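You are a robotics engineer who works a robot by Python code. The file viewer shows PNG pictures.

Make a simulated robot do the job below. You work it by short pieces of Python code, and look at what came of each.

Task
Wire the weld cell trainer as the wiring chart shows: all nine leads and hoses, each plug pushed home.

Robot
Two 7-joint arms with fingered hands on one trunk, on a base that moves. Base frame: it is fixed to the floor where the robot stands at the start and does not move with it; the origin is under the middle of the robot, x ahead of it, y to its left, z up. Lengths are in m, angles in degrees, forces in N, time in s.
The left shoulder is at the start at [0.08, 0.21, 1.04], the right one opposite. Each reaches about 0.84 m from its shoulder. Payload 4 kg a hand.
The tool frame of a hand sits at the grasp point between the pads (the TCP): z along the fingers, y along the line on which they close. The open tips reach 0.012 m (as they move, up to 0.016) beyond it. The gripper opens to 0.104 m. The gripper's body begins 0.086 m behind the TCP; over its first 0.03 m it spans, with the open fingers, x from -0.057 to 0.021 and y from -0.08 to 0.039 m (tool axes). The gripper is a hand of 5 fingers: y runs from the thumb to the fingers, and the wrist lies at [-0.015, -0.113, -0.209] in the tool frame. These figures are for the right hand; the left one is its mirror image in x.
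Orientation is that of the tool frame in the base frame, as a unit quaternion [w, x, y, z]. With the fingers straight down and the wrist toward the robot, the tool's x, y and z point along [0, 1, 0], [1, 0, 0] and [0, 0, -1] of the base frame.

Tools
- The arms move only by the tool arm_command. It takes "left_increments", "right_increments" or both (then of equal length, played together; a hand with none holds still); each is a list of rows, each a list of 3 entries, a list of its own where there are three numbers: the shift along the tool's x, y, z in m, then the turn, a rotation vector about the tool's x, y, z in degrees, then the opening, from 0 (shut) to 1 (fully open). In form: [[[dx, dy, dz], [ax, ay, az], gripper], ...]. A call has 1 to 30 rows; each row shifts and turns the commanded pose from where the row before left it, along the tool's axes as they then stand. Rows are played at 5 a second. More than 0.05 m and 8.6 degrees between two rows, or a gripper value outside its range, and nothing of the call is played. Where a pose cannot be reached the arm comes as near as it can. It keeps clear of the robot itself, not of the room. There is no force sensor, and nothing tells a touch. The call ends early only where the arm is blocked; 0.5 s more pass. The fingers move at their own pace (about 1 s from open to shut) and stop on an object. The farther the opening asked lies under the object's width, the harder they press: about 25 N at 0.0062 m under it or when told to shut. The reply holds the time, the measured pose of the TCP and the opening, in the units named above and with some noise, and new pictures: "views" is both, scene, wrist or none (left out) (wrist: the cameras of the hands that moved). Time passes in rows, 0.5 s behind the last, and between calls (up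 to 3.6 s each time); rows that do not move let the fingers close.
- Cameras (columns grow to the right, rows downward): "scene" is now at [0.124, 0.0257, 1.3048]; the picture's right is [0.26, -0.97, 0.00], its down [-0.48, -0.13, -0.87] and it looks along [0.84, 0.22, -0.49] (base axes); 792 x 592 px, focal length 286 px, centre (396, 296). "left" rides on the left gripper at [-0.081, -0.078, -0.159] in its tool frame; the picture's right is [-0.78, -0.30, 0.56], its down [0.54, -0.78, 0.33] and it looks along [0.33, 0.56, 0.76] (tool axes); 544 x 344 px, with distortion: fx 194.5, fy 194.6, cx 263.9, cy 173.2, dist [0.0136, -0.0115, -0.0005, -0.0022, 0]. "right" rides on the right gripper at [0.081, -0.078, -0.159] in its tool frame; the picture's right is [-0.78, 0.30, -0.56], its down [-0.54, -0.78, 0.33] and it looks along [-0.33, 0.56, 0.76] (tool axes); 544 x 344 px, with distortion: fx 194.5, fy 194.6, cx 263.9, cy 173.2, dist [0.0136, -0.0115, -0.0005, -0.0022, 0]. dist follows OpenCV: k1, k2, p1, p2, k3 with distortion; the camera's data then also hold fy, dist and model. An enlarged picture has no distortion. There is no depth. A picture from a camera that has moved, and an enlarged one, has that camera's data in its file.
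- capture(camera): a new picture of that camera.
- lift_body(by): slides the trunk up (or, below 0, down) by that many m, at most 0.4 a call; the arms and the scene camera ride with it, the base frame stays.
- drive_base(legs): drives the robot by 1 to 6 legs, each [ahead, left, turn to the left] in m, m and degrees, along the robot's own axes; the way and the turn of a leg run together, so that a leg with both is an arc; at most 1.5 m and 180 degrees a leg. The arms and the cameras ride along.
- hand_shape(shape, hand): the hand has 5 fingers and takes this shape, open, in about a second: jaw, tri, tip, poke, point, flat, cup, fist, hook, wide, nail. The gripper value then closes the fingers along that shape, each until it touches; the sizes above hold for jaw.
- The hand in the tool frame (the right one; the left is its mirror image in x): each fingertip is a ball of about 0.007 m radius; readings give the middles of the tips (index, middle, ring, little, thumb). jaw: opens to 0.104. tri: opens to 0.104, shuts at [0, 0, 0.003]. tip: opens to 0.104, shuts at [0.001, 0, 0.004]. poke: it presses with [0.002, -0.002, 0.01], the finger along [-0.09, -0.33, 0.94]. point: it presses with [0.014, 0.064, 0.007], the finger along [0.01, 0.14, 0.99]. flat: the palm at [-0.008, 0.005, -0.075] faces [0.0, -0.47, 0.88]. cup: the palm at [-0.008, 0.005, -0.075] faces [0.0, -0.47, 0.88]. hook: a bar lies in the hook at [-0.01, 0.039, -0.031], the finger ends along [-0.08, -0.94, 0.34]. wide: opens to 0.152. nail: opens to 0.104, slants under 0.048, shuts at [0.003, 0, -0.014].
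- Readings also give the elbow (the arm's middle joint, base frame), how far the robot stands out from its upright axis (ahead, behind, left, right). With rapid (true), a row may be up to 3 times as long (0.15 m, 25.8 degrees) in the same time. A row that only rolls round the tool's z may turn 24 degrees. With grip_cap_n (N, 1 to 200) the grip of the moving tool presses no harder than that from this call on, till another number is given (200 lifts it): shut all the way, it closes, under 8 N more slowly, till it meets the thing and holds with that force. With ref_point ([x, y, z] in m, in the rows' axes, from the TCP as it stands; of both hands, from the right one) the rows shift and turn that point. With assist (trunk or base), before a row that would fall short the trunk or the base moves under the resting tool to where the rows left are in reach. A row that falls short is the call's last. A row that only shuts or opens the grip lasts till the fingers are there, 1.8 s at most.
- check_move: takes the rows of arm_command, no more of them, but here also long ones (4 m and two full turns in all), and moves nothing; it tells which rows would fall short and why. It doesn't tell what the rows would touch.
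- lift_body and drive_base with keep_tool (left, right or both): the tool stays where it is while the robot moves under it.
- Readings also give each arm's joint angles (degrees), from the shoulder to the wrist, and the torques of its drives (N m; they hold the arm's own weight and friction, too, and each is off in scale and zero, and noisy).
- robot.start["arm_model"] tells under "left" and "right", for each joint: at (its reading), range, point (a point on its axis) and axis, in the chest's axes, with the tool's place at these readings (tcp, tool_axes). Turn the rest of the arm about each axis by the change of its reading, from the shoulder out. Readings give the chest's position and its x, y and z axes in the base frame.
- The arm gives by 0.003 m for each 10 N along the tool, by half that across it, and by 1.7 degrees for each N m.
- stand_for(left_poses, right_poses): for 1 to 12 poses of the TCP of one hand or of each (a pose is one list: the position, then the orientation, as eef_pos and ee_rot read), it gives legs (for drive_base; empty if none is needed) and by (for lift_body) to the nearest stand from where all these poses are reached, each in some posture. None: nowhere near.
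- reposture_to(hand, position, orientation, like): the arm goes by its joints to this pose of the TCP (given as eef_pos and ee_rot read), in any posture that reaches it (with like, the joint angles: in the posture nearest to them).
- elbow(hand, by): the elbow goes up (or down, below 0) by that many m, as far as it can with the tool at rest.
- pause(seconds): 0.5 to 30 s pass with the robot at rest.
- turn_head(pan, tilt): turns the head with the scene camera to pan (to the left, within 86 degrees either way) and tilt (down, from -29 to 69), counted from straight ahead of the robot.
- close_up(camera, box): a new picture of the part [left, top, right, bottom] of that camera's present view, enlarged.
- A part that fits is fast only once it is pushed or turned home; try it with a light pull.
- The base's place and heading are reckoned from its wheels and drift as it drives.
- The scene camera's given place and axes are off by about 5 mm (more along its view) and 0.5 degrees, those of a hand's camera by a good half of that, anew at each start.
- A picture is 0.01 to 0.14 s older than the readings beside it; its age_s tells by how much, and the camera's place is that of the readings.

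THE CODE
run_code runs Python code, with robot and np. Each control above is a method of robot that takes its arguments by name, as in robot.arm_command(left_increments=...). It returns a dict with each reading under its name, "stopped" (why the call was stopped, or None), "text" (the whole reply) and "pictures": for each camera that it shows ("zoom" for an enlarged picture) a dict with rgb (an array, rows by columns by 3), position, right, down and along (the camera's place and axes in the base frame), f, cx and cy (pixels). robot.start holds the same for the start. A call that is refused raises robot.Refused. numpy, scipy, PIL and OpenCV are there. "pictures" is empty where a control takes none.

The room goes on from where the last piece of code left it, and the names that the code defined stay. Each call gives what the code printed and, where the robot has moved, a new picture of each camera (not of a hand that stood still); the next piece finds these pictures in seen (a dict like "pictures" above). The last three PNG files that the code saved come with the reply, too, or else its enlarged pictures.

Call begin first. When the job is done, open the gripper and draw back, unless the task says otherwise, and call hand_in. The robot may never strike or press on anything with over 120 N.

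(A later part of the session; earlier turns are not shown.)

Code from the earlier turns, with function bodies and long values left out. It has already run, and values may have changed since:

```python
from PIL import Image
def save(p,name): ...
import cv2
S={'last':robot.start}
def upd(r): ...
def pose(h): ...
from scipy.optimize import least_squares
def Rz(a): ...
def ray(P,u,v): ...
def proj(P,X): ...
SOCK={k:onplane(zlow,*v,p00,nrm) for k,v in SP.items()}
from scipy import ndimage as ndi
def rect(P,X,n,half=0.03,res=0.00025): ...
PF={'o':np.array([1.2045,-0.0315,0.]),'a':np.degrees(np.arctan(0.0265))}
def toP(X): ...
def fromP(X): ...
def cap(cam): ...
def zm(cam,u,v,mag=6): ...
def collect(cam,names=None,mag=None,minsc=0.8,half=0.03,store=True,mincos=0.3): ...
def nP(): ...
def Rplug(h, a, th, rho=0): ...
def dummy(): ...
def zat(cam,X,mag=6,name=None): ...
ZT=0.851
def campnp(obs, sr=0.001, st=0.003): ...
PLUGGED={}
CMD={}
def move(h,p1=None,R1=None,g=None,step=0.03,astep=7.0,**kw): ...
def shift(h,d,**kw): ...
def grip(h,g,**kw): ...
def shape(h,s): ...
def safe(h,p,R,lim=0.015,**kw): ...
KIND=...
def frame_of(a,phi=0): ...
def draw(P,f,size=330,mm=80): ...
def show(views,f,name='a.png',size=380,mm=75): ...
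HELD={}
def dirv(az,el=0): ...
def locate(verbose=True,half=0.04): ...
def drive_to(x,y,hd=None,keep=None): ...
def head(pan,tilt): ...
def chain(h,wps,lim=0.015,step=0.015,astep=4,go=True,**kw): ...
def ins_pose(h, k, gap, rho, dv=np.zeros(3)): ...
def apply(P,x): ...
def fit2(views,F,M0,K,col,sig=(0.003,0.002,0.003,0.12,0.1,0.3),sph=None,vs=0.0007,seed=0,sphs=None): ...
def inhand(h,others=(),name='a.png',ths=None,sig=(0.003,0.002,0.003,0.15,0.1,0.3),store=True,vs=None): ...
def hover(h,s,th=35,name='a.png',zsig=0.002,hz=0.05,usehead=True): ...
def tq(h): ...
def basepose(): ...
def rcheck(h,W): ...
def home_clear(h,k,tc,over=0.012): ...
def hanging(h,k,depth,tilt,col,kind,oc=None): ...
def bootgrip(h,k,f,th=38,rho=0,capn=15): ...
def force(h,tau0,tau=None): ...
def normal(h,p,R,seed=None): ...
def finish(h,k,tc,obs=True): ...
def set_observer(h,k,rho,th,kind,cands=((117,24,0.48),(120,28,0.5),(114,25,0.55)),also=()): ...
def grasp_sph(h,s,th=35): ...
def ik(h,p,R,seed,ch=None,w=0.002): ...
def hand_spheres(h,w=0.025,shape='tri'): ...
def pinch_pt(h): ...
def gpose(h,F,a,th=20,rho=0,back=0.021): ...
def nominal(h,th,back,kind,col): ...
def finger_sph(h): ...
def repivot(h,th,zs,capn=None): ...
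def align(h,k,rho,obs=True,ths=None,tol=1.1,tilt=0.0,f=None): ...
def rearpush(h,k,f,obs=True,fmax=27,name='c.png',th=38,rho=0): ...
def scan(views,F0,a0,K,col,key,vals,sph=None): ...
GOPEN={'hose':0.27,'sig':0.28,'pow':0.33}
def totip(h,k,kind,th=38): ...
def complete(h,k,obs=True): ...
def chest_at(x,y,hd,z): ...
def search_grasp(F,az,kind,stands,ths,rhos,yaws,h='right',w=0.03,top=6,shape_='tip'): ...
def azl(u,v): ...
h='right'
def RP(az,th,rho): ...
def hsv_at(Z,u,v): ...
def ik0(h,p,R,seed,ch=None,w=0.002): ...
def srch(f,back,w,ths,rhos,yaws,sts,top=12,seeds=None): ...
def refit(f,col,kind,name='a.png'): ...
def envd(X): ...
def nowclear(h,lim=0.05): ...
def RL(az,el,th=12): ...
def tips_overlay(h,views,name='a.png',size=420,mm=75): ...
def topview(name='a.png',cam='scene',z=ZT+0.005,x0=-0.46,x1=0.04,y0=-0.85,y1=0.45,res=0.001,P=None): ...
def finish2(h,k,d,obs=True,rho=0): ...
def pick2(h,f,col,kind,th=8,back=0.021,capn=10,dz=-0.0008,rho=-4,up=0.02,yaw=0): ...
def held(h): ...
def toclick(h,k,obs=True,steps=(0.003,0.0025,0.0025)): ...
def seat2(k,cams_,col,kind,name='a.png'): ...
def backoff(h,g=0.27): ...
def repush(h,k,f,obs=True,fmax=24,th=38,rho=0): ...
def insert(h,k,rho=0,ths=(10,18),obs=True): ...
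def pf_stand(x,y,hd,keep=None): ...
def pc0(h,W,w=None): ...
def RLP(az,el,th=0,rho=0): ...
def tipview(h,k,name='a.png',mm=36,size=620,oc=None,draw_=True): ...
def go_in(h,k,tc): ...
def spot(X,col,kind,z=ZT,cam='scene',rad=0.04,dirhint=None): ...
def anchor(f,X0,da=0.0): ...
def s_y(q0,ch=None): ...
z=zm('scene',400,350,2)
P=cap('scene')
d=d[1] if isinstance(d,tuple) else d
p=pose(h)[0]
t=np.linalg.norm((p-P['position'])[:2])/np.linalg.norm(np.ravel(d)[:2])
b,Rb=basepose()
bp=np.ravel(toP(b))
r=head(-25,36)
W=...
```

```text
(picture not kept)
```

```python
W=[(fromP([-0.262,-0.06,1.505]),RLP(28,77,10)),(fromP([-0.262,-0.125,1.445]),RLP(20,76,10)),(fromP([-0.262,-0.205,1.37]),RLP(12,74,10)),(fromP([-0.262,-0.29,1.29]),RLP(5,71,10))]
r=chain(h,W,lim=0.02,step=0.014,astep=4); held(h)
r=drive_to(0.37,-0.05,0,keep='right'); held(h); nowclear(h)
W=[(fromP([-0.255,-0.375,1.215]),RLP(-2,66,10)),(fromP([-0.232,-0.45,1.15]),RLP(-8,56,10)),(fromP([-0.19,-0.488,1.095]),RLP(-6,42,10))]
rcheck(h,W); r=chain(h,W,lim=0.02,step=0.014,astep=4); held(h); nowclear(h); print(r['right_grip_width']); r=head(-25,44); topview()
```

```text
base [0.3704, -0.0514, 0.2]
now [[-0.261 -0.285  1.289]] q [  8.  32. -11. 113. -34. -70. 109.] {}
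every row is in reach
now [[-0.19  -0.489  1.094]] q [ 22.  42.  -4.  71. -28. -60.  98.] {}
0.0117
at 1762 s; pictures: scene, right, left, a.png
```

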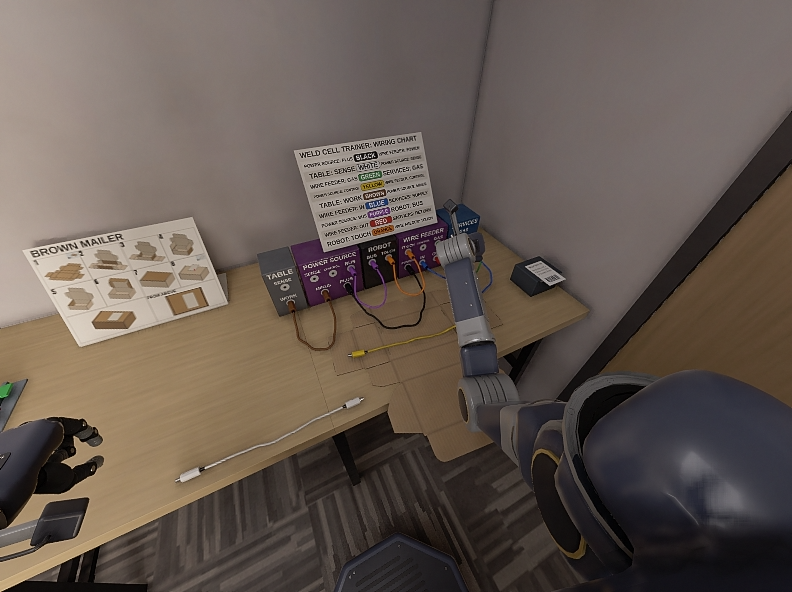

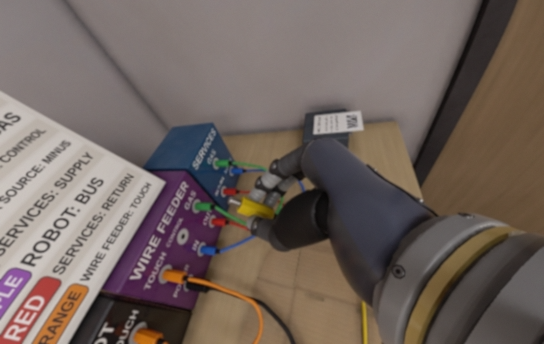

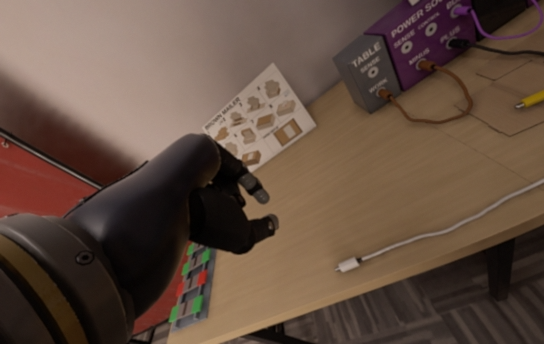

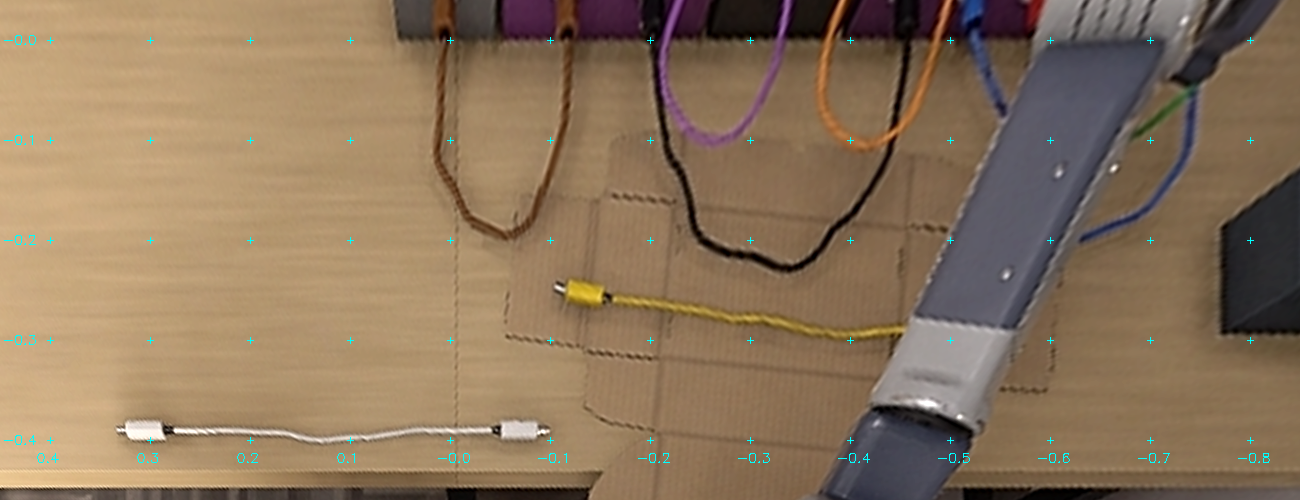

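```python
r=drive_to(0.46,-0.22,0,keep='right'); held(h)
r=chain(h,[(fromP([-0.145,-0.497,1.04]),RLP(-2,24,10))],lim=0.02,step=0.012,astep=4); held(h)
r=drive_to(0.555,-0.29,0,keep='right'); held(h); r=head(-8,44); locate()
r=chain(h,[(fromP([-0.11,-0.494,1.0]),RLP(0,10,10))],lim=0.02,step=0.012,astep=4); held(h); nowclear(h); k='WF_CONTROL'; print(r['right_grip_width'])
set_observer(h,k,0,10,'sig'); f=inhand(h,['left'],name=None,ths=[8,16,24])
p,R=ins_pose(h,k,0.025,1); r=safe(h,p,R,lim=0.008,step=0.01,astep=3); held(h)
tc,f=align(h,k,1,ths=[12,20],tol=0.85); home_clear(h,k,tc,0); tipview(h,k,'b.png')
```

```text
base [0.4516, -0.2186, -0.3]
base [0.553, -0.2877, -0.0]
located 3 shift [-1.8  3.5] 0.01 dz 0.2 res 0.5 {'o': array([ 1.2227, -0.0499,  0.    ]), 'a': np.float64(0.6942900799552522)}
now [[-0.112 -0.493  1.   ]] q [  -2.   31.  -10.   85.  -35. -101.   96.] {}
0.0108
home pose q [ -9.  54.   3.  43. -40. -91.  97.] err 0.0000 {'panel': 0.005, 'chart': 0.023, 'plugs': 0.017}
obs [ 1.1313 -0.2057  1.0212] [ 37.  19. -41.  90.  51. -47.   9.] clear 0.043 gap 0.208 (-30, 0.8) los 0.005
in hand theta 7.4 yaw -6.1 vs pinch (fwd,side,up) [22.  -0.9 -0.3] tip moved [ 0.5 -5.4 -0.6] [0.52, 0.66] [(88.8, 0.0), (87.1, 0.5), (84.1, 3.0)]
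in hand theta 7.0 yaw -7.0 vs pinch (fwd,side,up) [18.6 -0.5  0.3] tip moved [-3.2  0.3 -1.2] [0.61, 0.53] [(86.2, 0.0), (86.2, 0.0), (86.2, 0.1)]
WF_CONTROL tip (in,left,up) mm [-25.1  -0.4   1. ] axis left 1.0 up 0.5 deg | rings 0 0 1 0.0 bias [0. 0. 0.] landing [ 2.2 -0.3  0.1] w 0.0107
in hand theta 6.5 yaw -7.1 vs pinch (fwd,side,up) [19.8 -1.1 -0.9] tip moved [ 1.  -0.8  1.1] [0.47, 0.51] [(73.4, 0.0), (73.3, 0.2), (73.3, 0.2)]
WF_CONTROL tip (in,left,up) mm [-8.9 -1.1 -2.3] axis left 0.2 up 0.8 deg | rings 0 0 1 0.0 bias [0. 0. 0.] landing [ 1.1 -1.5 -1.2] w 0.0107
in hand theta 7.3 yaw -5.6 vs pinch (fwd,side,up) [21.5 -1.6 -1.7] tip moved [1.6 0.1 1.5] [0.33, 0.51] [(60.9, 0.0), (60.8, 0.3), (60.7, 0.3)]
WF_CONTROL tip (in,left,up) mm [-2.9 -2.8 -0.6] axis left -1.8 up -0.6 deg | rings 0 0 1 0.0 bias [0. 0. 0.] landing [ 0.2 -2.2  0.3] w 0.0107
in hand theta 6.9 yaw -6.6 vs pinch (fwd,side,up) [19.9  0.4 -0.4] tip moved [-1.3  1.7 -1.7] [0.38, 0.49] [(63.6, 0.0), (63.5, 0.1), (63.5, 0.2)]
WF_CONTROL tip (in,left,up) mm [-5.1 -0.6  0.5] axis left 0.3 up 0.1 deg | rings 0 0 1 0.0 bias [0. 0. 0.] landing [-0.4  0.5 -0.5] w 0.0107
at home: q [ -6.  59.  -6.  34. -32. -95. 104.] err 0.0000 {'chart': 0.009, 'plugs': 0.015, 'panel(body)': 0.012}
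at 1782 s; pictures: scene, right, left, a.png, b.png
```

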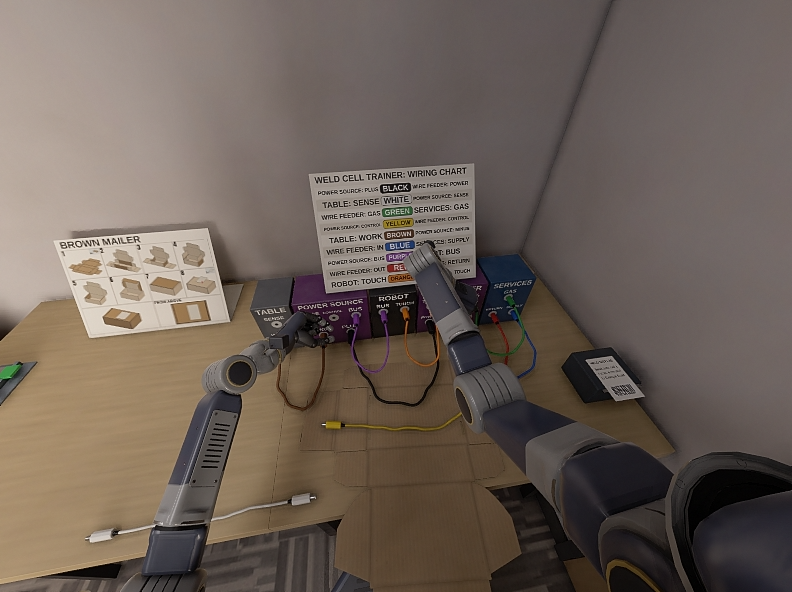

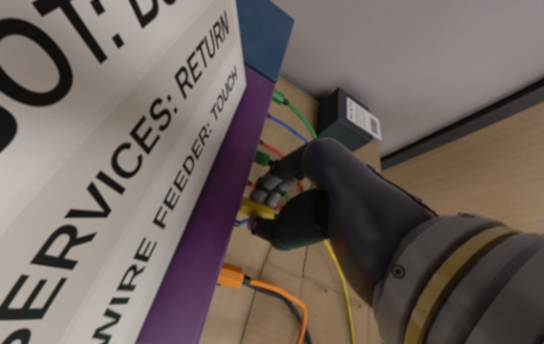

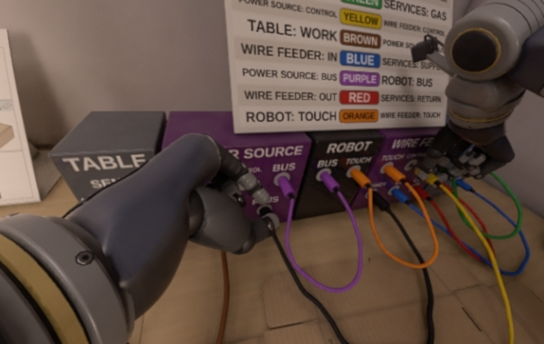

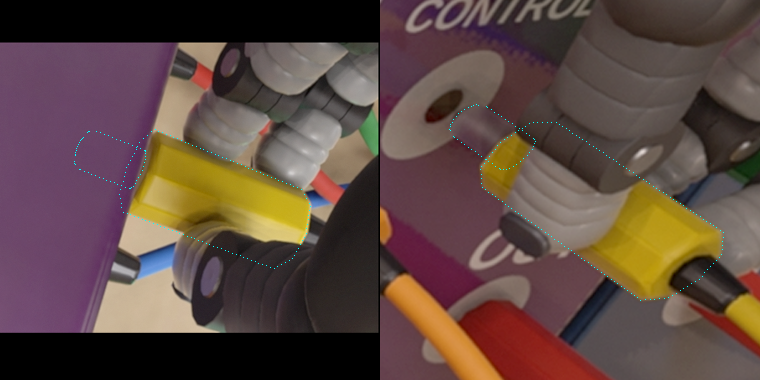

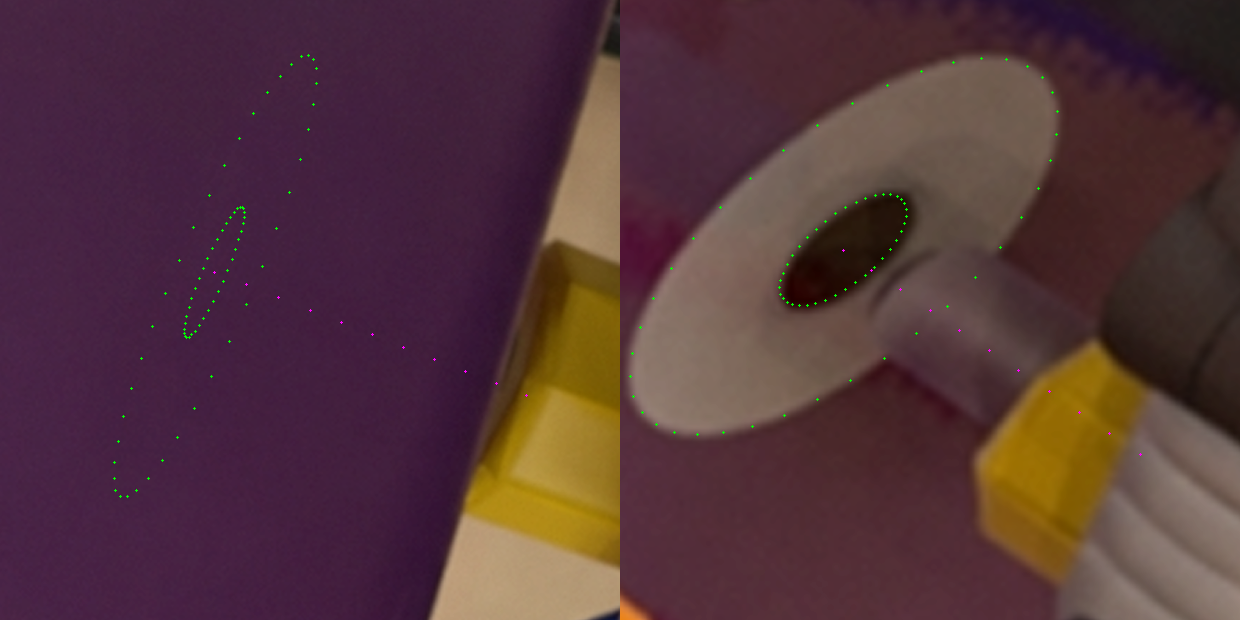

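```python
f=go_in(h,k,tc)
```

```text
in hand theta 8.7 yaw -4.1 vs pinch (fwd,side,up) [19.9 -2.4 -0.3] tip moved [-0.6 -0.8  0.8] [0.24, 0.39] [(38.4, 0.0), (38.0, 0.7), (37.6, 0.6)]
WF_CONTROL tip (in,left,up) mm [ 4.3 -1.8 -0.9] axis left -2.3 up -1.8 deg | rings 0 0 0 0 bias [0. 0. 0.] landing [-1.4 -2.1 -0.5] w 0.0101
in hand theta 6.7 yaw -7.6 vs pinch (fwd,side,up) [20.1 -1.8  0.1] tip moved [ 0.2 -1.5 -1.4] [0.23, 0.4] [(41.0, 0.0), (40.9, 0.1), (40.8, 0.1)]
WF_CONTROL tip (in,left,up) mm [ 5.8 -0.8  0.2] axis left 1.3 up 0.2 deg | rings 0 0 0 0 bias [0. 0. 0.] landing [-2.5 -1.3 -0.4] w 0.0096
at 1784 s; pictures: scene, right, b.png, a.png
```

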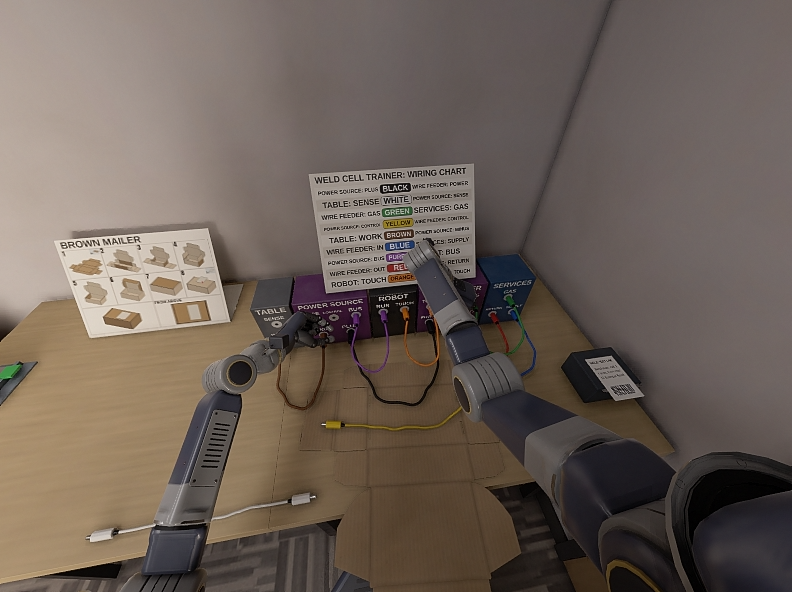

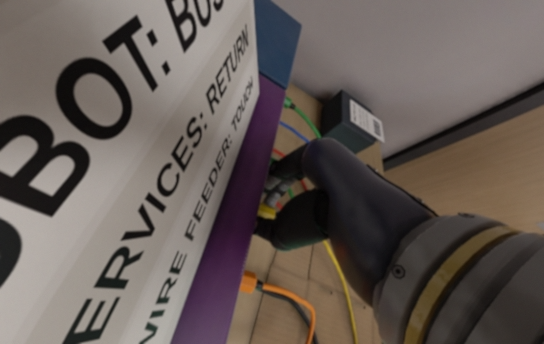

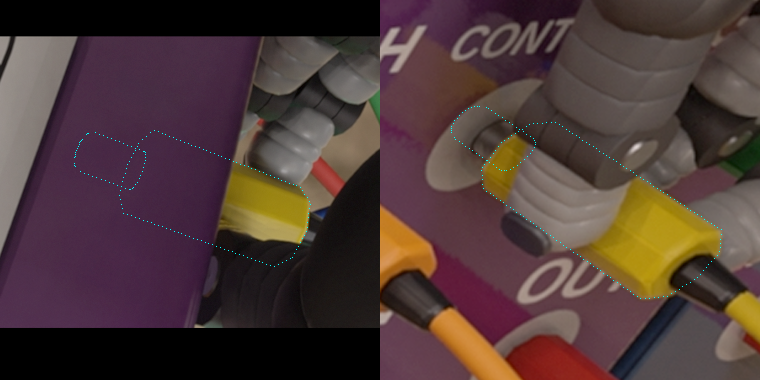

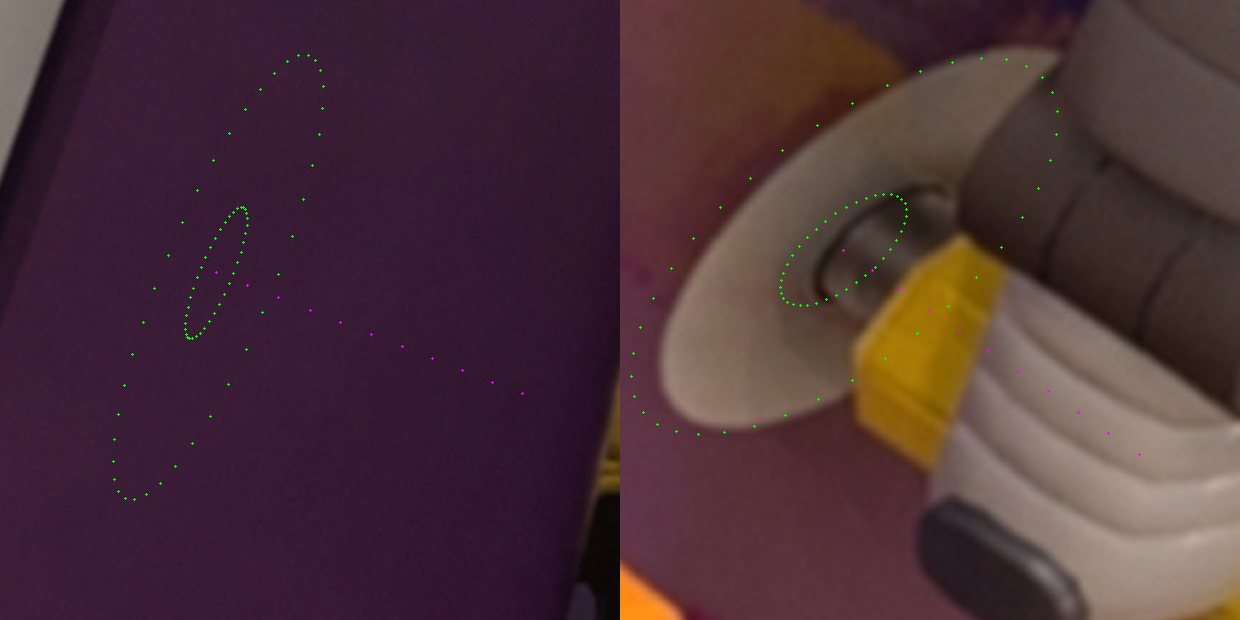

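```python
def ring_occ(P,k,sph=None,ret=False):
    n=nP(); X=SOCK[k]; res=0.00025; RR=0.01355; half=0.022
    im,g,e1,e2=rect(P,X,n,half,res); ms=cv2.GaussianBlur(im.min(axis=2).astype(np.float32),(0,0),1.3); c0=half/res
    th=np.linspace(0,2*np.pi,90,endpoint=False); cs,sn=np.cos(th),np.sin(th); pts=X+RR*(np.outer(cs,e1)+np.outer(sn,e2))
    ok=np.ones(len(th),bool); o=P['position']; u=(o-pts); u/=np.linalg.norm(u,axis=1)[:,None]
    for j in SOCK:
        if j in PLUGGED or j==k:
            rp=(0.0112 if PLUGGED.get(j) in('black','brown') else 0.009)+0.001
            for s_ in np.arange(0.0,0.056,0.002):
                c=SOCK[j]-n*s_; t=(c-pts)@n/(u@n); ok&=np.linalg.norm(pts+u*t[:,None]-c,axis=1)>rp
    uv=proj(P,pts); H_,W_=P['rgb'].shape[:2]; ok&=(uv[:,0]>6)&(uv[:,0]<W_-6)&(uv[:,1]>6)&(uv[:,1]<H_-6)
    if ok.sum()<36: return None
    cs,sn=cs[ok],sn[ok]; dd=np.arange(-14,15,1.0); DX,DY=np.meshgrid(dd,dd); R_=RR/res
    smp=lambda r_:ndi.map_coordinates(ms,[(c0+DY)[...,None]+sn*r_,(c0+DX)[...,None]+cs*r_],order=1)
    a_,b_=smp(R_-2.5),smp(R_+2.5); sc=np.clip((a_-b_)/(a_+b_+10),-0.1,0.15).mean(-1); iy,ix=np.unravel_index(sc.argmax(),sc.shape); cx,cy=c0+dd[ix],c0+dd[iy]
    for it in range(2):
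        rs_=np.arange(R_-6,R_+6,0.5); pr=ndi.map_coordinates(ms,[cy+sn[:,None]*rs_,cx+cs[:,None]*rs_],order=1); gr=np.clip(-np.gradient(pr,axis=1),0,None); wt=gr.max(1); gr=gr**3
        re=(gr*rs_).sum(1)/(gr.sum(1)+1e-9); ex,ey=cx+cs*re,cy+sn*re; good=wt>0.25*np.median(wt)+0.1
        s=least_squares(lambda p:np.r_[(np.hypot(ex-p[0],ey-p[1])-p[2])[good],(p[2]-R_)*3],[cx,cy,R_],loss='cauchy',f_scale=0.7); cx,cy,rad=s.x
    inl=(np.abs(s.fun[:-1])<1.0).sum()
    if inl<34 or sc.max()<0.05: return None
    Xc=X+(g[0]+cx*res)*e1+(g[0]+cy*res)*e2; return dict(X=Xc,uv=proj(P,Xc)[0],inl=inl,sc=sc.max(),rad=rad*res*1000)
def collect2(cam,names,mag=None,mincos=0.13):
    P=cap(cam); H,W=P['rgb'].shape[:2]; n=nP(); todo={}; out={}
    for k in names:
        X=SOCK[k]; dv=X-P['position']
        if dv@P['along']<0.05 or dv@n/np.linalg.norm(dv)<mincos: continue
        u,v=proj(P,X)[0]
        if 15<u<W-15 and 15<v<H-15: todo[k]=(u,v)
    while todo:
        k0=min(todo,key=lambda k:todo[k][0]); u0,v0=todo[k0]
        near=[k for k in todo if todo[k][0]-u0<W/mag*0.62 and abs(todo[k][1]-v0)<H/mag*0.45]
        uv=np.array([todo[k] for k in near]); c=(uv.min(0)+uv.max(0))/2; z=zm(cam,c[0],c[1],mag)
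        for k in near:
            del todo[k]; o=ring_occ(z,k)
            if o: out[k]=dict(cam=cam,k=k,xy=np.array([(o['uv'][0]-z['cx'])/z['f'],(o['uv'][1]-z['cy'])/z['f']]),X=o['X'],inl=o['inl'],P={a:b for a,b in z.items() if a!='rgb'},uv=o['uv'])
    return out
for cam in ('left','scene'):
    o=collect2(cam,list(SOCK),6)
    for j,v in o.items(): print(cam,j,((v['X']-SOCK[j])*1000).round(1),v['inl'])
    x,e=campnp(list(o.values()),st=0.0015); print((x*1000).round(2),e)
dummy()
```

```text
left PS_PLUS [ 0.  -1.4 -0.8] 57
left PS_BUS [ 0.  -1.4 -0.4] 65
left R_BUS [ 0.  -1.6 -0.2] 66
left R_TOUCH [ 0.  -1.8 -0. ] 66
left WF_TOUCH [ 0.  -2.1  0.2] 66
left WF_IN [ 0.  -2.5 -0. ] 66
left WF_CONTROL [ 0.  -2.5  0.2] 55
left WF_OUT [ 0.  -2.9  0. ] 37
left S_RETURN [ 0.  -3.6  0.2] 58
[ 0.79  0.43 -0.27  2.14 -0.33  0.11] 0.5144547808719757
scene T_SENSE [ 0.  -0.1 -0.5] 66
scene PS_CONTROL [-0.   0.1 -0.5] 66
scene PS_BUS [-0.   0.1 -0.5] 66
scene PS_MINUS [-0.   0.1 -0.3] 58
scene PS_PLUS [-0.   0.2 -0.3] 37
scene R_BUS [-0.   0.1 -0.4] 66
scene R_TOUCH [-0.   0.2 -0.4] 65
scene WF_POWER [-0.   0.2 -0.1] 39
scene S_GAS [ 0.  -0.  -0.2] 66
scene S_RETURN [-0.   0.1 -0.1] 66
[ 0.   -0.26  0.4   0.31  0.04 -0.04] 0.21658534818946862
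at 1784 s; pictures: x.png
```

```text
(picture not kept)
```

```python
def reg_cam(cam,k,n=5):
    ks=sorted(SOCK,key=lambda j:np.linalg.norm(SOCK[j]-SOCK[k]))[:n]
    o=collect2(cam,ks,6 if np.linalg.norm(cap(cam)['position']-SOCK[k])>0.33 else 4)
    if not o: return np.zeros(6),0,0
    x,e=campnp(list(o.values()),st=0.0015); return x,len(o),e
_collect=collect
def collect(cam,names=None,mag=None,minsc=0.8,half=0.03,store=True,mincos=0.3):
    o=_collect(cam,[j for j in (names or SOCK) if j not in PLUGGED],mag,minsc,half,False,mincos) if any(j not in PLUGGED for j in (names or SOCK)) else {}
    if len(o)<6: o=dict(collect2(cam,[j for j in (names or SOCK) if j in PLUGGED],mag or 6,mincos),**o)
    return o
finish2(h,k,-6.4)
```

```text
tip [ 6.5 -0.4 -1.2] axis [2.4 1.2] [0.55, 0.54] [(102.9, 0.0), (102.9, 0.1), (101.9, 0.7)] bias [ 1.2  0.5 -0.1]
landed [-1.3  1.1 -0.4]
w 0.0001
  shoulder -6.9 [0.57] F [23.3  1.6  2.5] [-10.   -2.4   0.2] 0.0001
  shoulder -6.8 [0.55] F [31.5  2.9  3.6] [-16.2  -3.4  -1.7] 0.0001
  shoulder -1.9 [0.49] F [40.2  3.3  2.1] [-17.8  -5.6  -0.9] 0.0001
  relaxed lag [3.4 0.5 0.1]
WF_CONTROL shoulder (in,left,up) mm [-4.7 -0.2 -0.3] [0.52, 0.52] [(96.8, 0.0), (96.6, 0.0), (96.0, 0.1)]
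at 1807 s; pictures: scene, right, a.png, c.png, b.png
```

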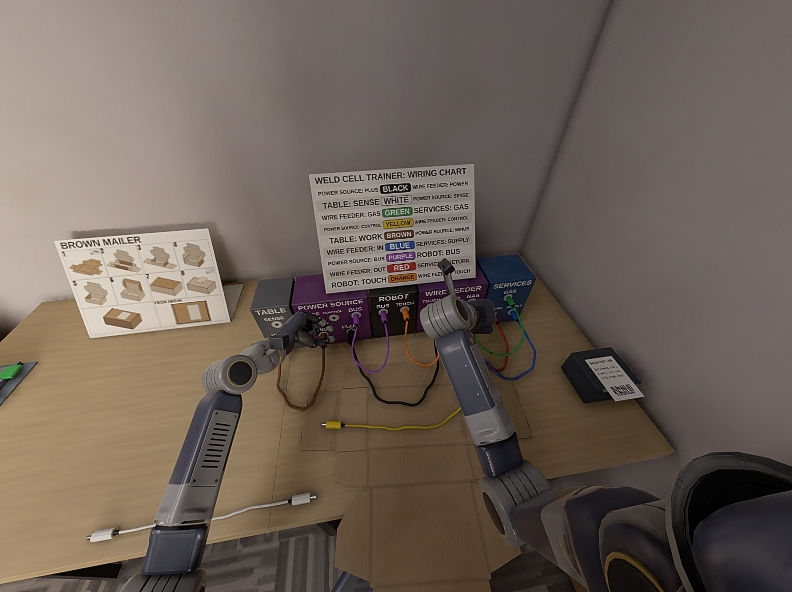

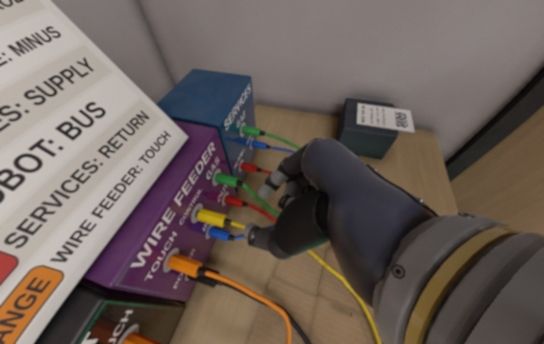

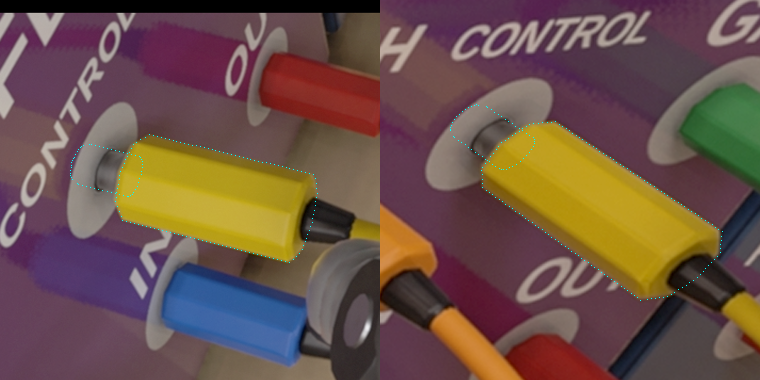

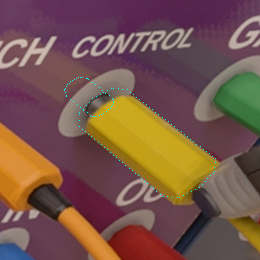

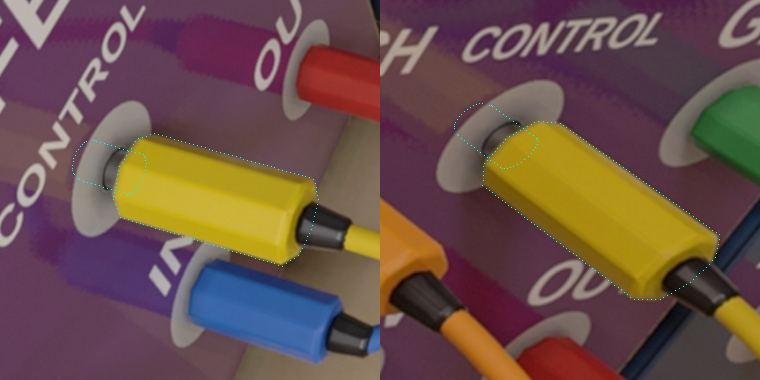

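```python
def side_fit(k,d,col,kind,cam='left',h='right'):
    K=KIND[kind]; x,n,e=reg_cam(cam,k); v=apply(zat(cam,SOCK[k]-nP()*0.02,6),x); sp=finger_sph(h)
    fs=[fit2([v],SOCK[k]-nP()*dd,frame_of(Rz(PF['a'])@dirv(0,el)),dict(K,l=max(dd,0.0026)+0.002),col,sig=(0.002,0.0004,0.0008,0.02,0.06,0.4),sph=sp) for dd,el in ((d,0),(d,3),(0.0005,0))]
    f=max(fs,key=lambda f:f['alt'][0][0]); f['K']=K; Rp=Rz(PF['a']); e=Rp.T@(f['F']-SOCK[k])*1000
    print('  shoulder',e.round(1),'axis up %.1f'%np.degrees(f['a'][2]),f['q'],end=' '); return e[0],v,f
f=hanging(h,k,0.0075,1,'yellow','sig'); bootgrip(h,k,f); tau0=np.array(S['last'][h+'_joint torques']); ims=[]
d,v,g=side_fit(k,0.0047,'yellow','sig'); print(); ims.append(draw(v,g,400,85))
for dd in (0.005,0.005):
    r=shift(h,(nP()+[0,0.2,0.2])*dd,step=0.0025,learn=False); Fo=force(h,tau0)
    d,v,g=side_fit(k,0.0047,'yellow','sig'); print('F',Fo,((pose(h)[0]-CMD[h][0])*1000).round(1),S['last'][h+'_grip_width']); ims.append(draw(v,g,400,85))
Image.fromarray(np.hstack(ims)).save('b.png'); z=zat(h,SOCK[k]-nP()*0.03,4,'c.png')
```

```text
tip [7.8 0.2 0.1] axis [1.5 3.1] [0.51, 0.51] [(97.0, 0.0), (96.9, 0.0), (96.2, 0.1)] bias [ 0.5  0.5 -0.8]
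landed [ 0.7  0.1 -0.1]
w 0.0
  shoulder [-4.4 -0.8 -1.1] axis up 2.0 [0.53] 
  shoulder [-4.4 -0.7 -1.1] axis up 2.2 [0.53] F [ 6.1 -0.6  0.1] [-1.9 -2.3 -0.6] 0.0
  shoulder [-4.4 -0.7 -1. ] axis up 2.4 [0.52] F [11.1  0.2  0.2] [-6.4 -2.4  0.2] 0.0
at 1814 s; pictures: scene, right, a.png, b.png, c.png
```

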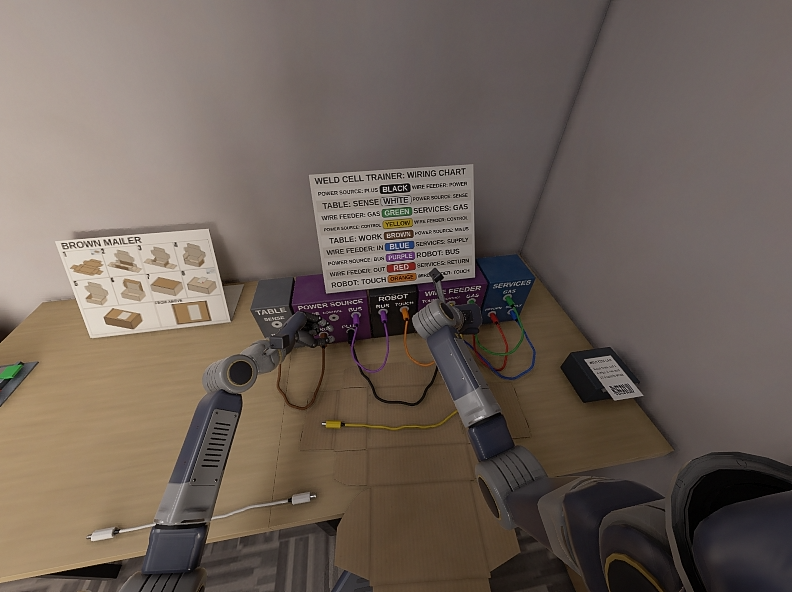

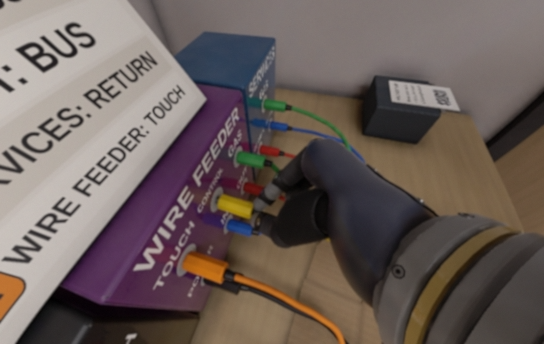

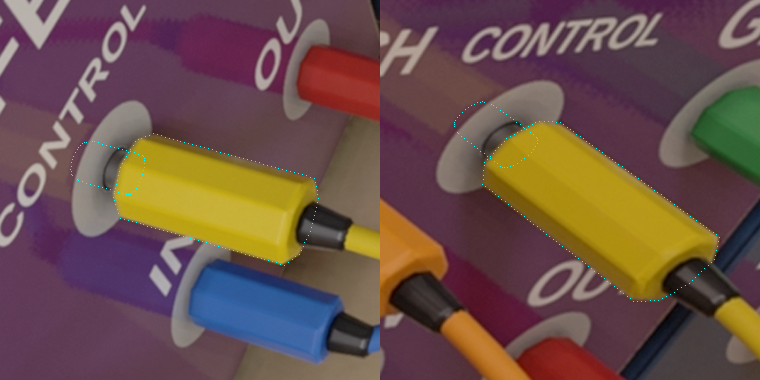

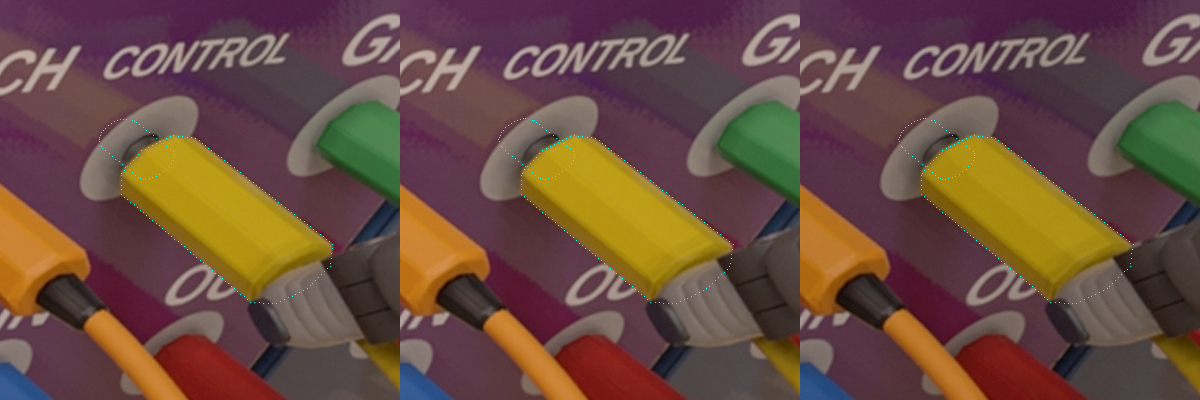

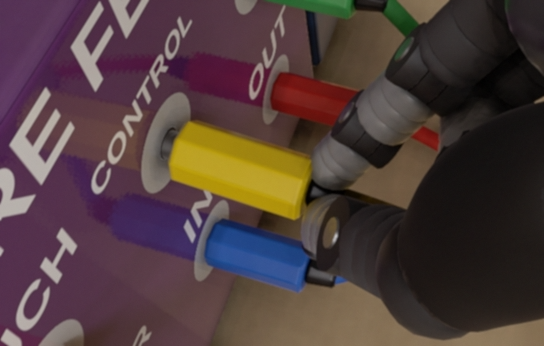

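```python
ims=[]
for dv in ([-0.002,-0.001,0.003],[0.004,0.0005,0.0015],[0.004,0.0008,0.001],[0.004,0.0008,0.0008]):
    r=shift(h,Rz(PF['a'])@dv,step=0.002,learn=False); Fo=force(h,tau0)
    d,v,g=side_fit(k,0.004,'yellow','sig'); print('F',Fo,((pose(h)[0]-CMD[h][0])*1000).round(1),S['last'][h+'_grip_width']); ims.append(draw(v,g,400,85))
    if Fo[0]>22: break
Image.fromarray(np.hstack(ims)).save('b.png'); z=zat(h,SOCK[k]-nP()*0.03,4,'c.png')
```

```text
shoulder [-1.9 -0.7 -0.6] axis up -0.1 [0.51] F [5.6 0.2 0.8] [-2.4 -1.2 -1.3] 0.0
  shoulder [-0.3  0.1  0.2] axis up -0.4 [0.5] F [9.6 0.  0.6] [-4.2 -1.9  0.6] 0.0
  shoulder [-0.4  0.3  0.2] axis up 0.1 [0.5] F [15.8  2.4  1.4] [-6.4 -3.4 -1.4] 0.0
  shoulder [-0.3  0.2  0.3] axis up -0.0 [0.5] F [19.8  2.7  2.9] [-9.9 -4.4 -1.9] 0.0
at 1817 s; pictures: scene, right, b.png, c.png
```

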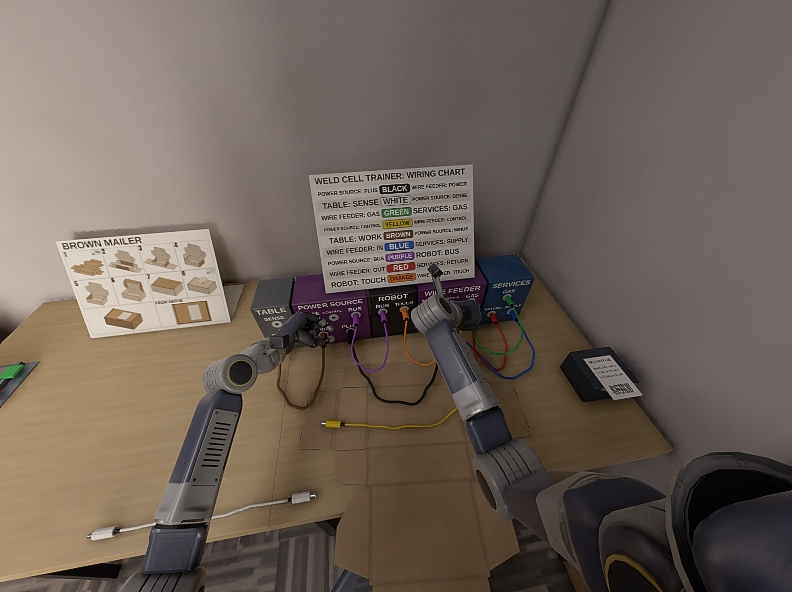

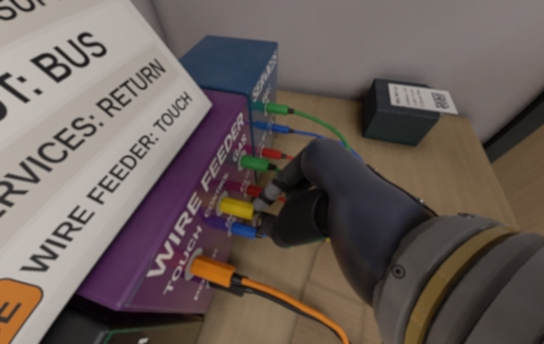

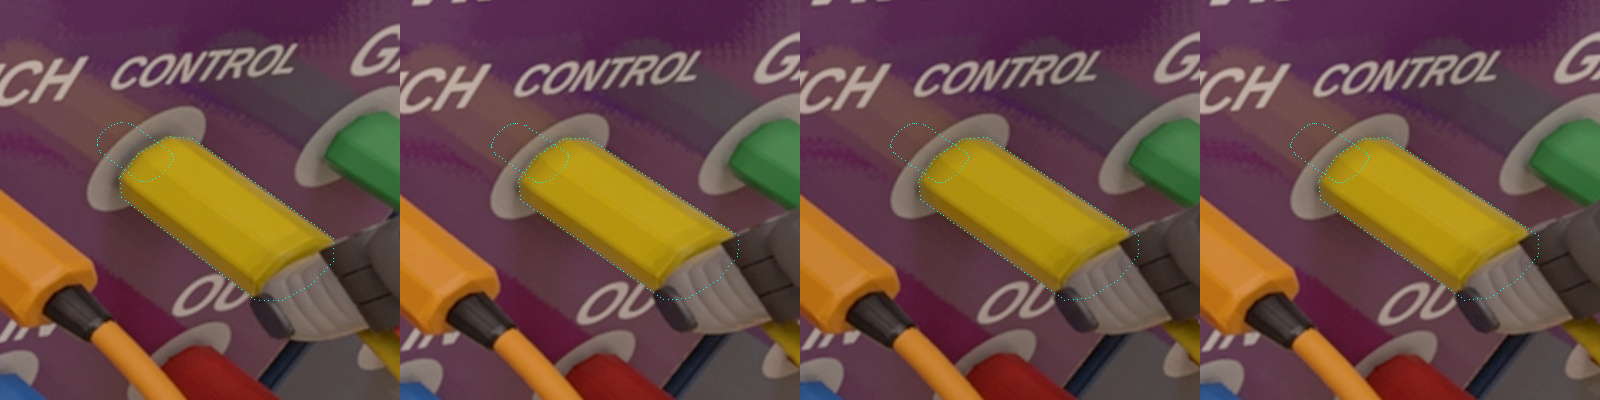

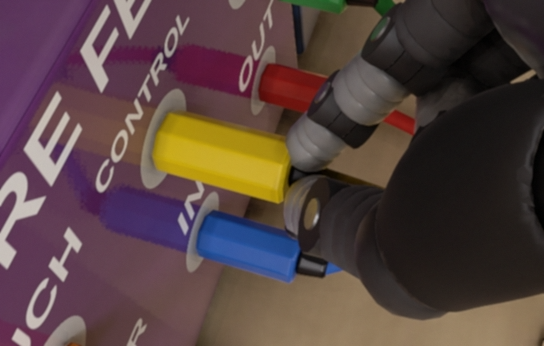

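```python
backoff(h,0.28); f1=seat2(k,['right','left'],'yellow','sig','b.png')
def rearpush(h,k,f,obs=True,fmax=24,name='c.png',th=38,rho=0):
    kind,col=HELD[h]; K=KIND[kind]; bootgrip(h,k,f,th,rho); tau0=np.array(S['last'][h+'_joint torques']); Rp=Rz(PF['a'])
    lat=SOCK[k]-(f['F']-K['L']*f['a']); lat-=nP()*(lat@nP()); d=((f['tip']-SOCK[k])@nP()-K['l'])*1000
    r=shift(h,nP()*0.004+0.9*lat,step=0.002,learn=False); dv=[0.005,0.001,0.001]
    for i in range(10):
        r=shift(h,Rp@dv,step=0.002,learn=False); Fo=force(h,tau0); d,v,g=side_fit(k,max(0.001,-d/1000),col,kind); print('F',Fo,((pose(h)[0]-CMD[h][0])*1000).round(1),S['last'][h+'_grip_width'])
        if (d>-0.9 and Fo[0]>fmax-5) or Fo[0]>fmax+8 or r['stopped'] or S['last'][h+'_grip_width']>0.012: break
        tilt=g['a'][2]
        dv=[0.004,0.0008,0.0008] if d>-1.2 or abs(tilt)<0.02 or Fo[0]<9 else [-0.001,0,float(np.clip(tilt*0.07,-0.003,0.003))]
    if name: show([v],g,name,size=260,mm=85)
    backoff(h,GOPEN[kind]); return d
r=shift(h,[-0.08,0,0.07]); r=shift('left',[-0.03,0.0,0.03]); r=drive_to(0.55,0.06); r=head(-12,48); locate(); k='PS_CONTROL'
topview()
```

```text
relaxed lag [ 4.2  1.4 -0.5]
WF_CONTROL shoulder (in,left,up) mm [ 0.  -0.4 -1. ] axis left,up [-0.6 -0.6] [0.55, 0.51] (100.5, 0.0)
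base [0.5526, 0.0452, -0.2]
located 11 shift [ 1.4 -0.6] 0.1 dz 0.1 res 0.9 {'o': array([ 1.2241, -0.0506,  0.    ]), 'a': np.float64(0.797726195336149)}
at 1828 s; pictures: scene, right, left, b.png, a.png
```

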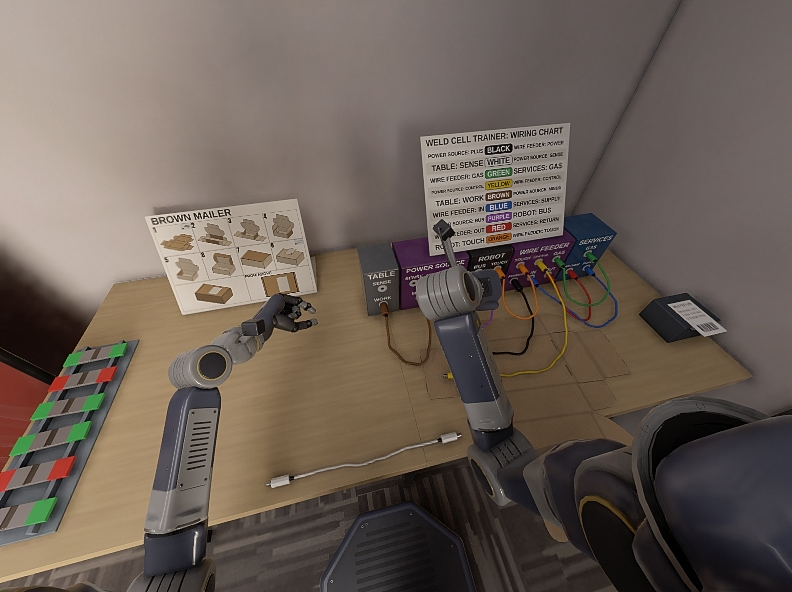

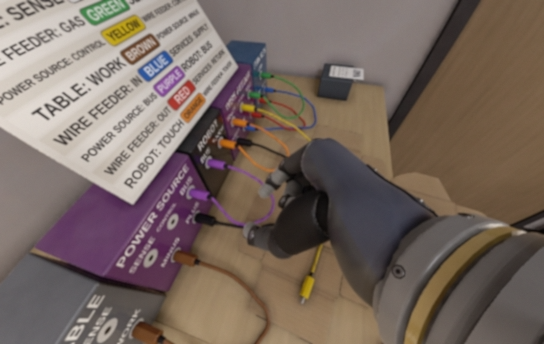

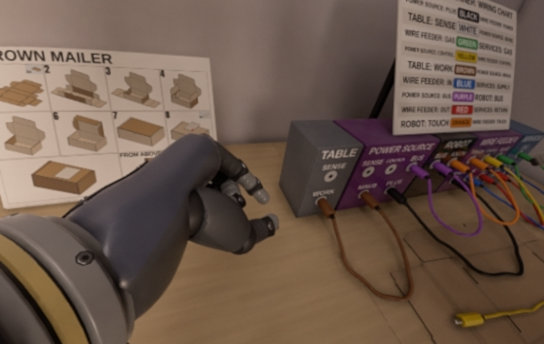

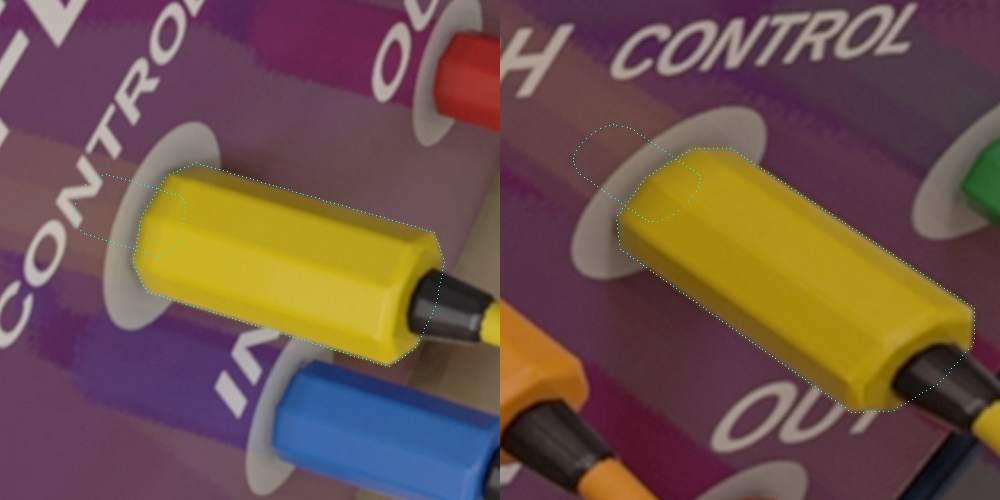

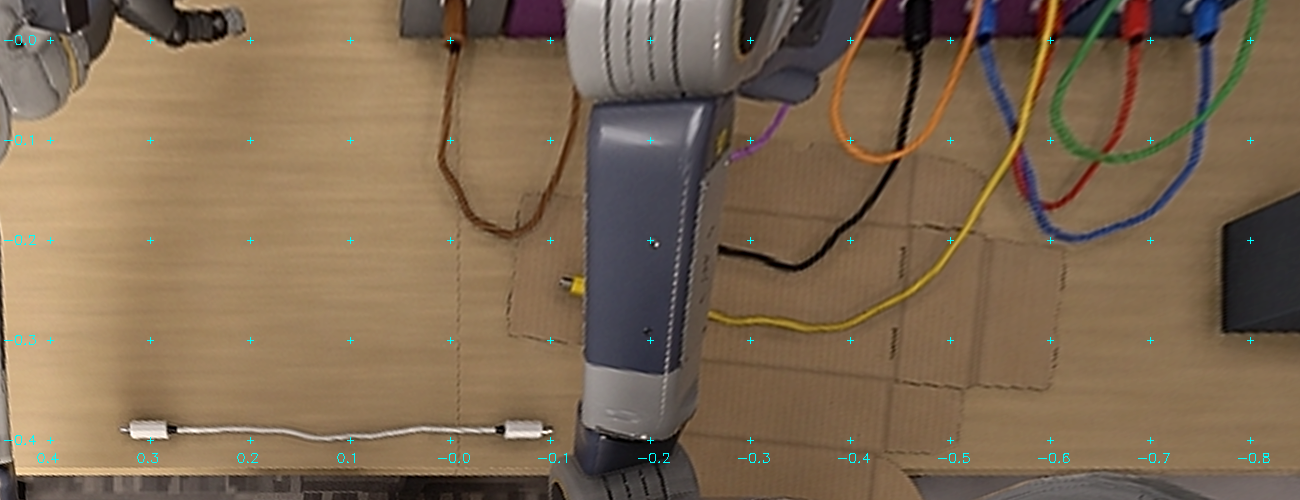

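```python
s=spot(fromP([-0.245,-0.13,ZT+0.012]),'yellow','sig',z=ZT+0.004,cam='right',dirhint=dirv(85),rad=0.04); print(toP(s['F']))
set_observer(h,k,0,10,'sig',also=[grasp_sph(h,s,10)])
r=shape(h,'tri'); r=grip(h,0.28)
pg,Rg=gpose(h,s['F'],s['a'],10,-3,0.019)
W=[(fromP([-0.21,-0.15,1.04]),Rplug(h,dirv(45),22,0)),(pg+[0,0,0.1],Rg)]
r=chain(h,W,lim=0.02,step=0.03,astep=7); nowclear(h)
f=hover(h,s,th=12,zsig=0.001); assert min(f['q'])>0.4; f['F'][2]=0.8627
r=pick2(h,f,'yellow','sig',th=12,back=0.021,dz=-0.0015); held(h)
W=[(fromP([-0.225,-0.14,0.925]),Rplug(h,dirv(65),12,-2)),(fromP([-0.19,-0.14,0.965]),Rplug(h,dirv(38),12,0)),(fromP([-0.15,-0.148,0.985]),Rplug(h,dirv(15,3),12,0)),(fromP([-0.11,-0.153,0.985]),Rplug(h,dirv(2,3),12,0))]
rcheck(h,W); r=chain(h,W,lim=0.015,step=0.015,astep=5); held(h); nowclear(h); print(r['right_grip_width'])
f=inhand(h,['left'],ths=[5,12,20],name='b.png')
```

```text
spot [ 0.9796 -0.177   0.863 ] az 80 score 0.90
[[-0.2463 -0.123   0.863 ]]
home pose q [ -9.  54.   2.  43. -40. -91.  97.] err 0.0000 {'panel': 0.005, 'plugs': 0.017}
obs [1.1289 0.1328 1.0212] [ 39.  19. -43.  91.  52. -47.   9.] clear 0.141 gap 0.208 (-30, 0.8) los 0.005
now [[-0.252 -0.143  0.967]] q [ 18.  -5.  -1. 120.  13. -76.  -3.] {}
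lying [ 0.9777 -0.1758  0.8621] az 80 under 0.8541 [0.68, 0.4] [(99.0, 0.0), (99.0, 0.0), (99.0, 0.0)] [ 1.8 -1.2  1.3]
Traceback (most recent call last):
  File "code243", line 7, in <module>
    f=hover(h,s,th=12,zsig=0.001); assert min(f['q'])>0.4; f['F'][2]=0.8627
                                          ^^^^^^^^^^^^^^^
AssertionError
at 1835 s; pictures: scene, right, left, a.png
```

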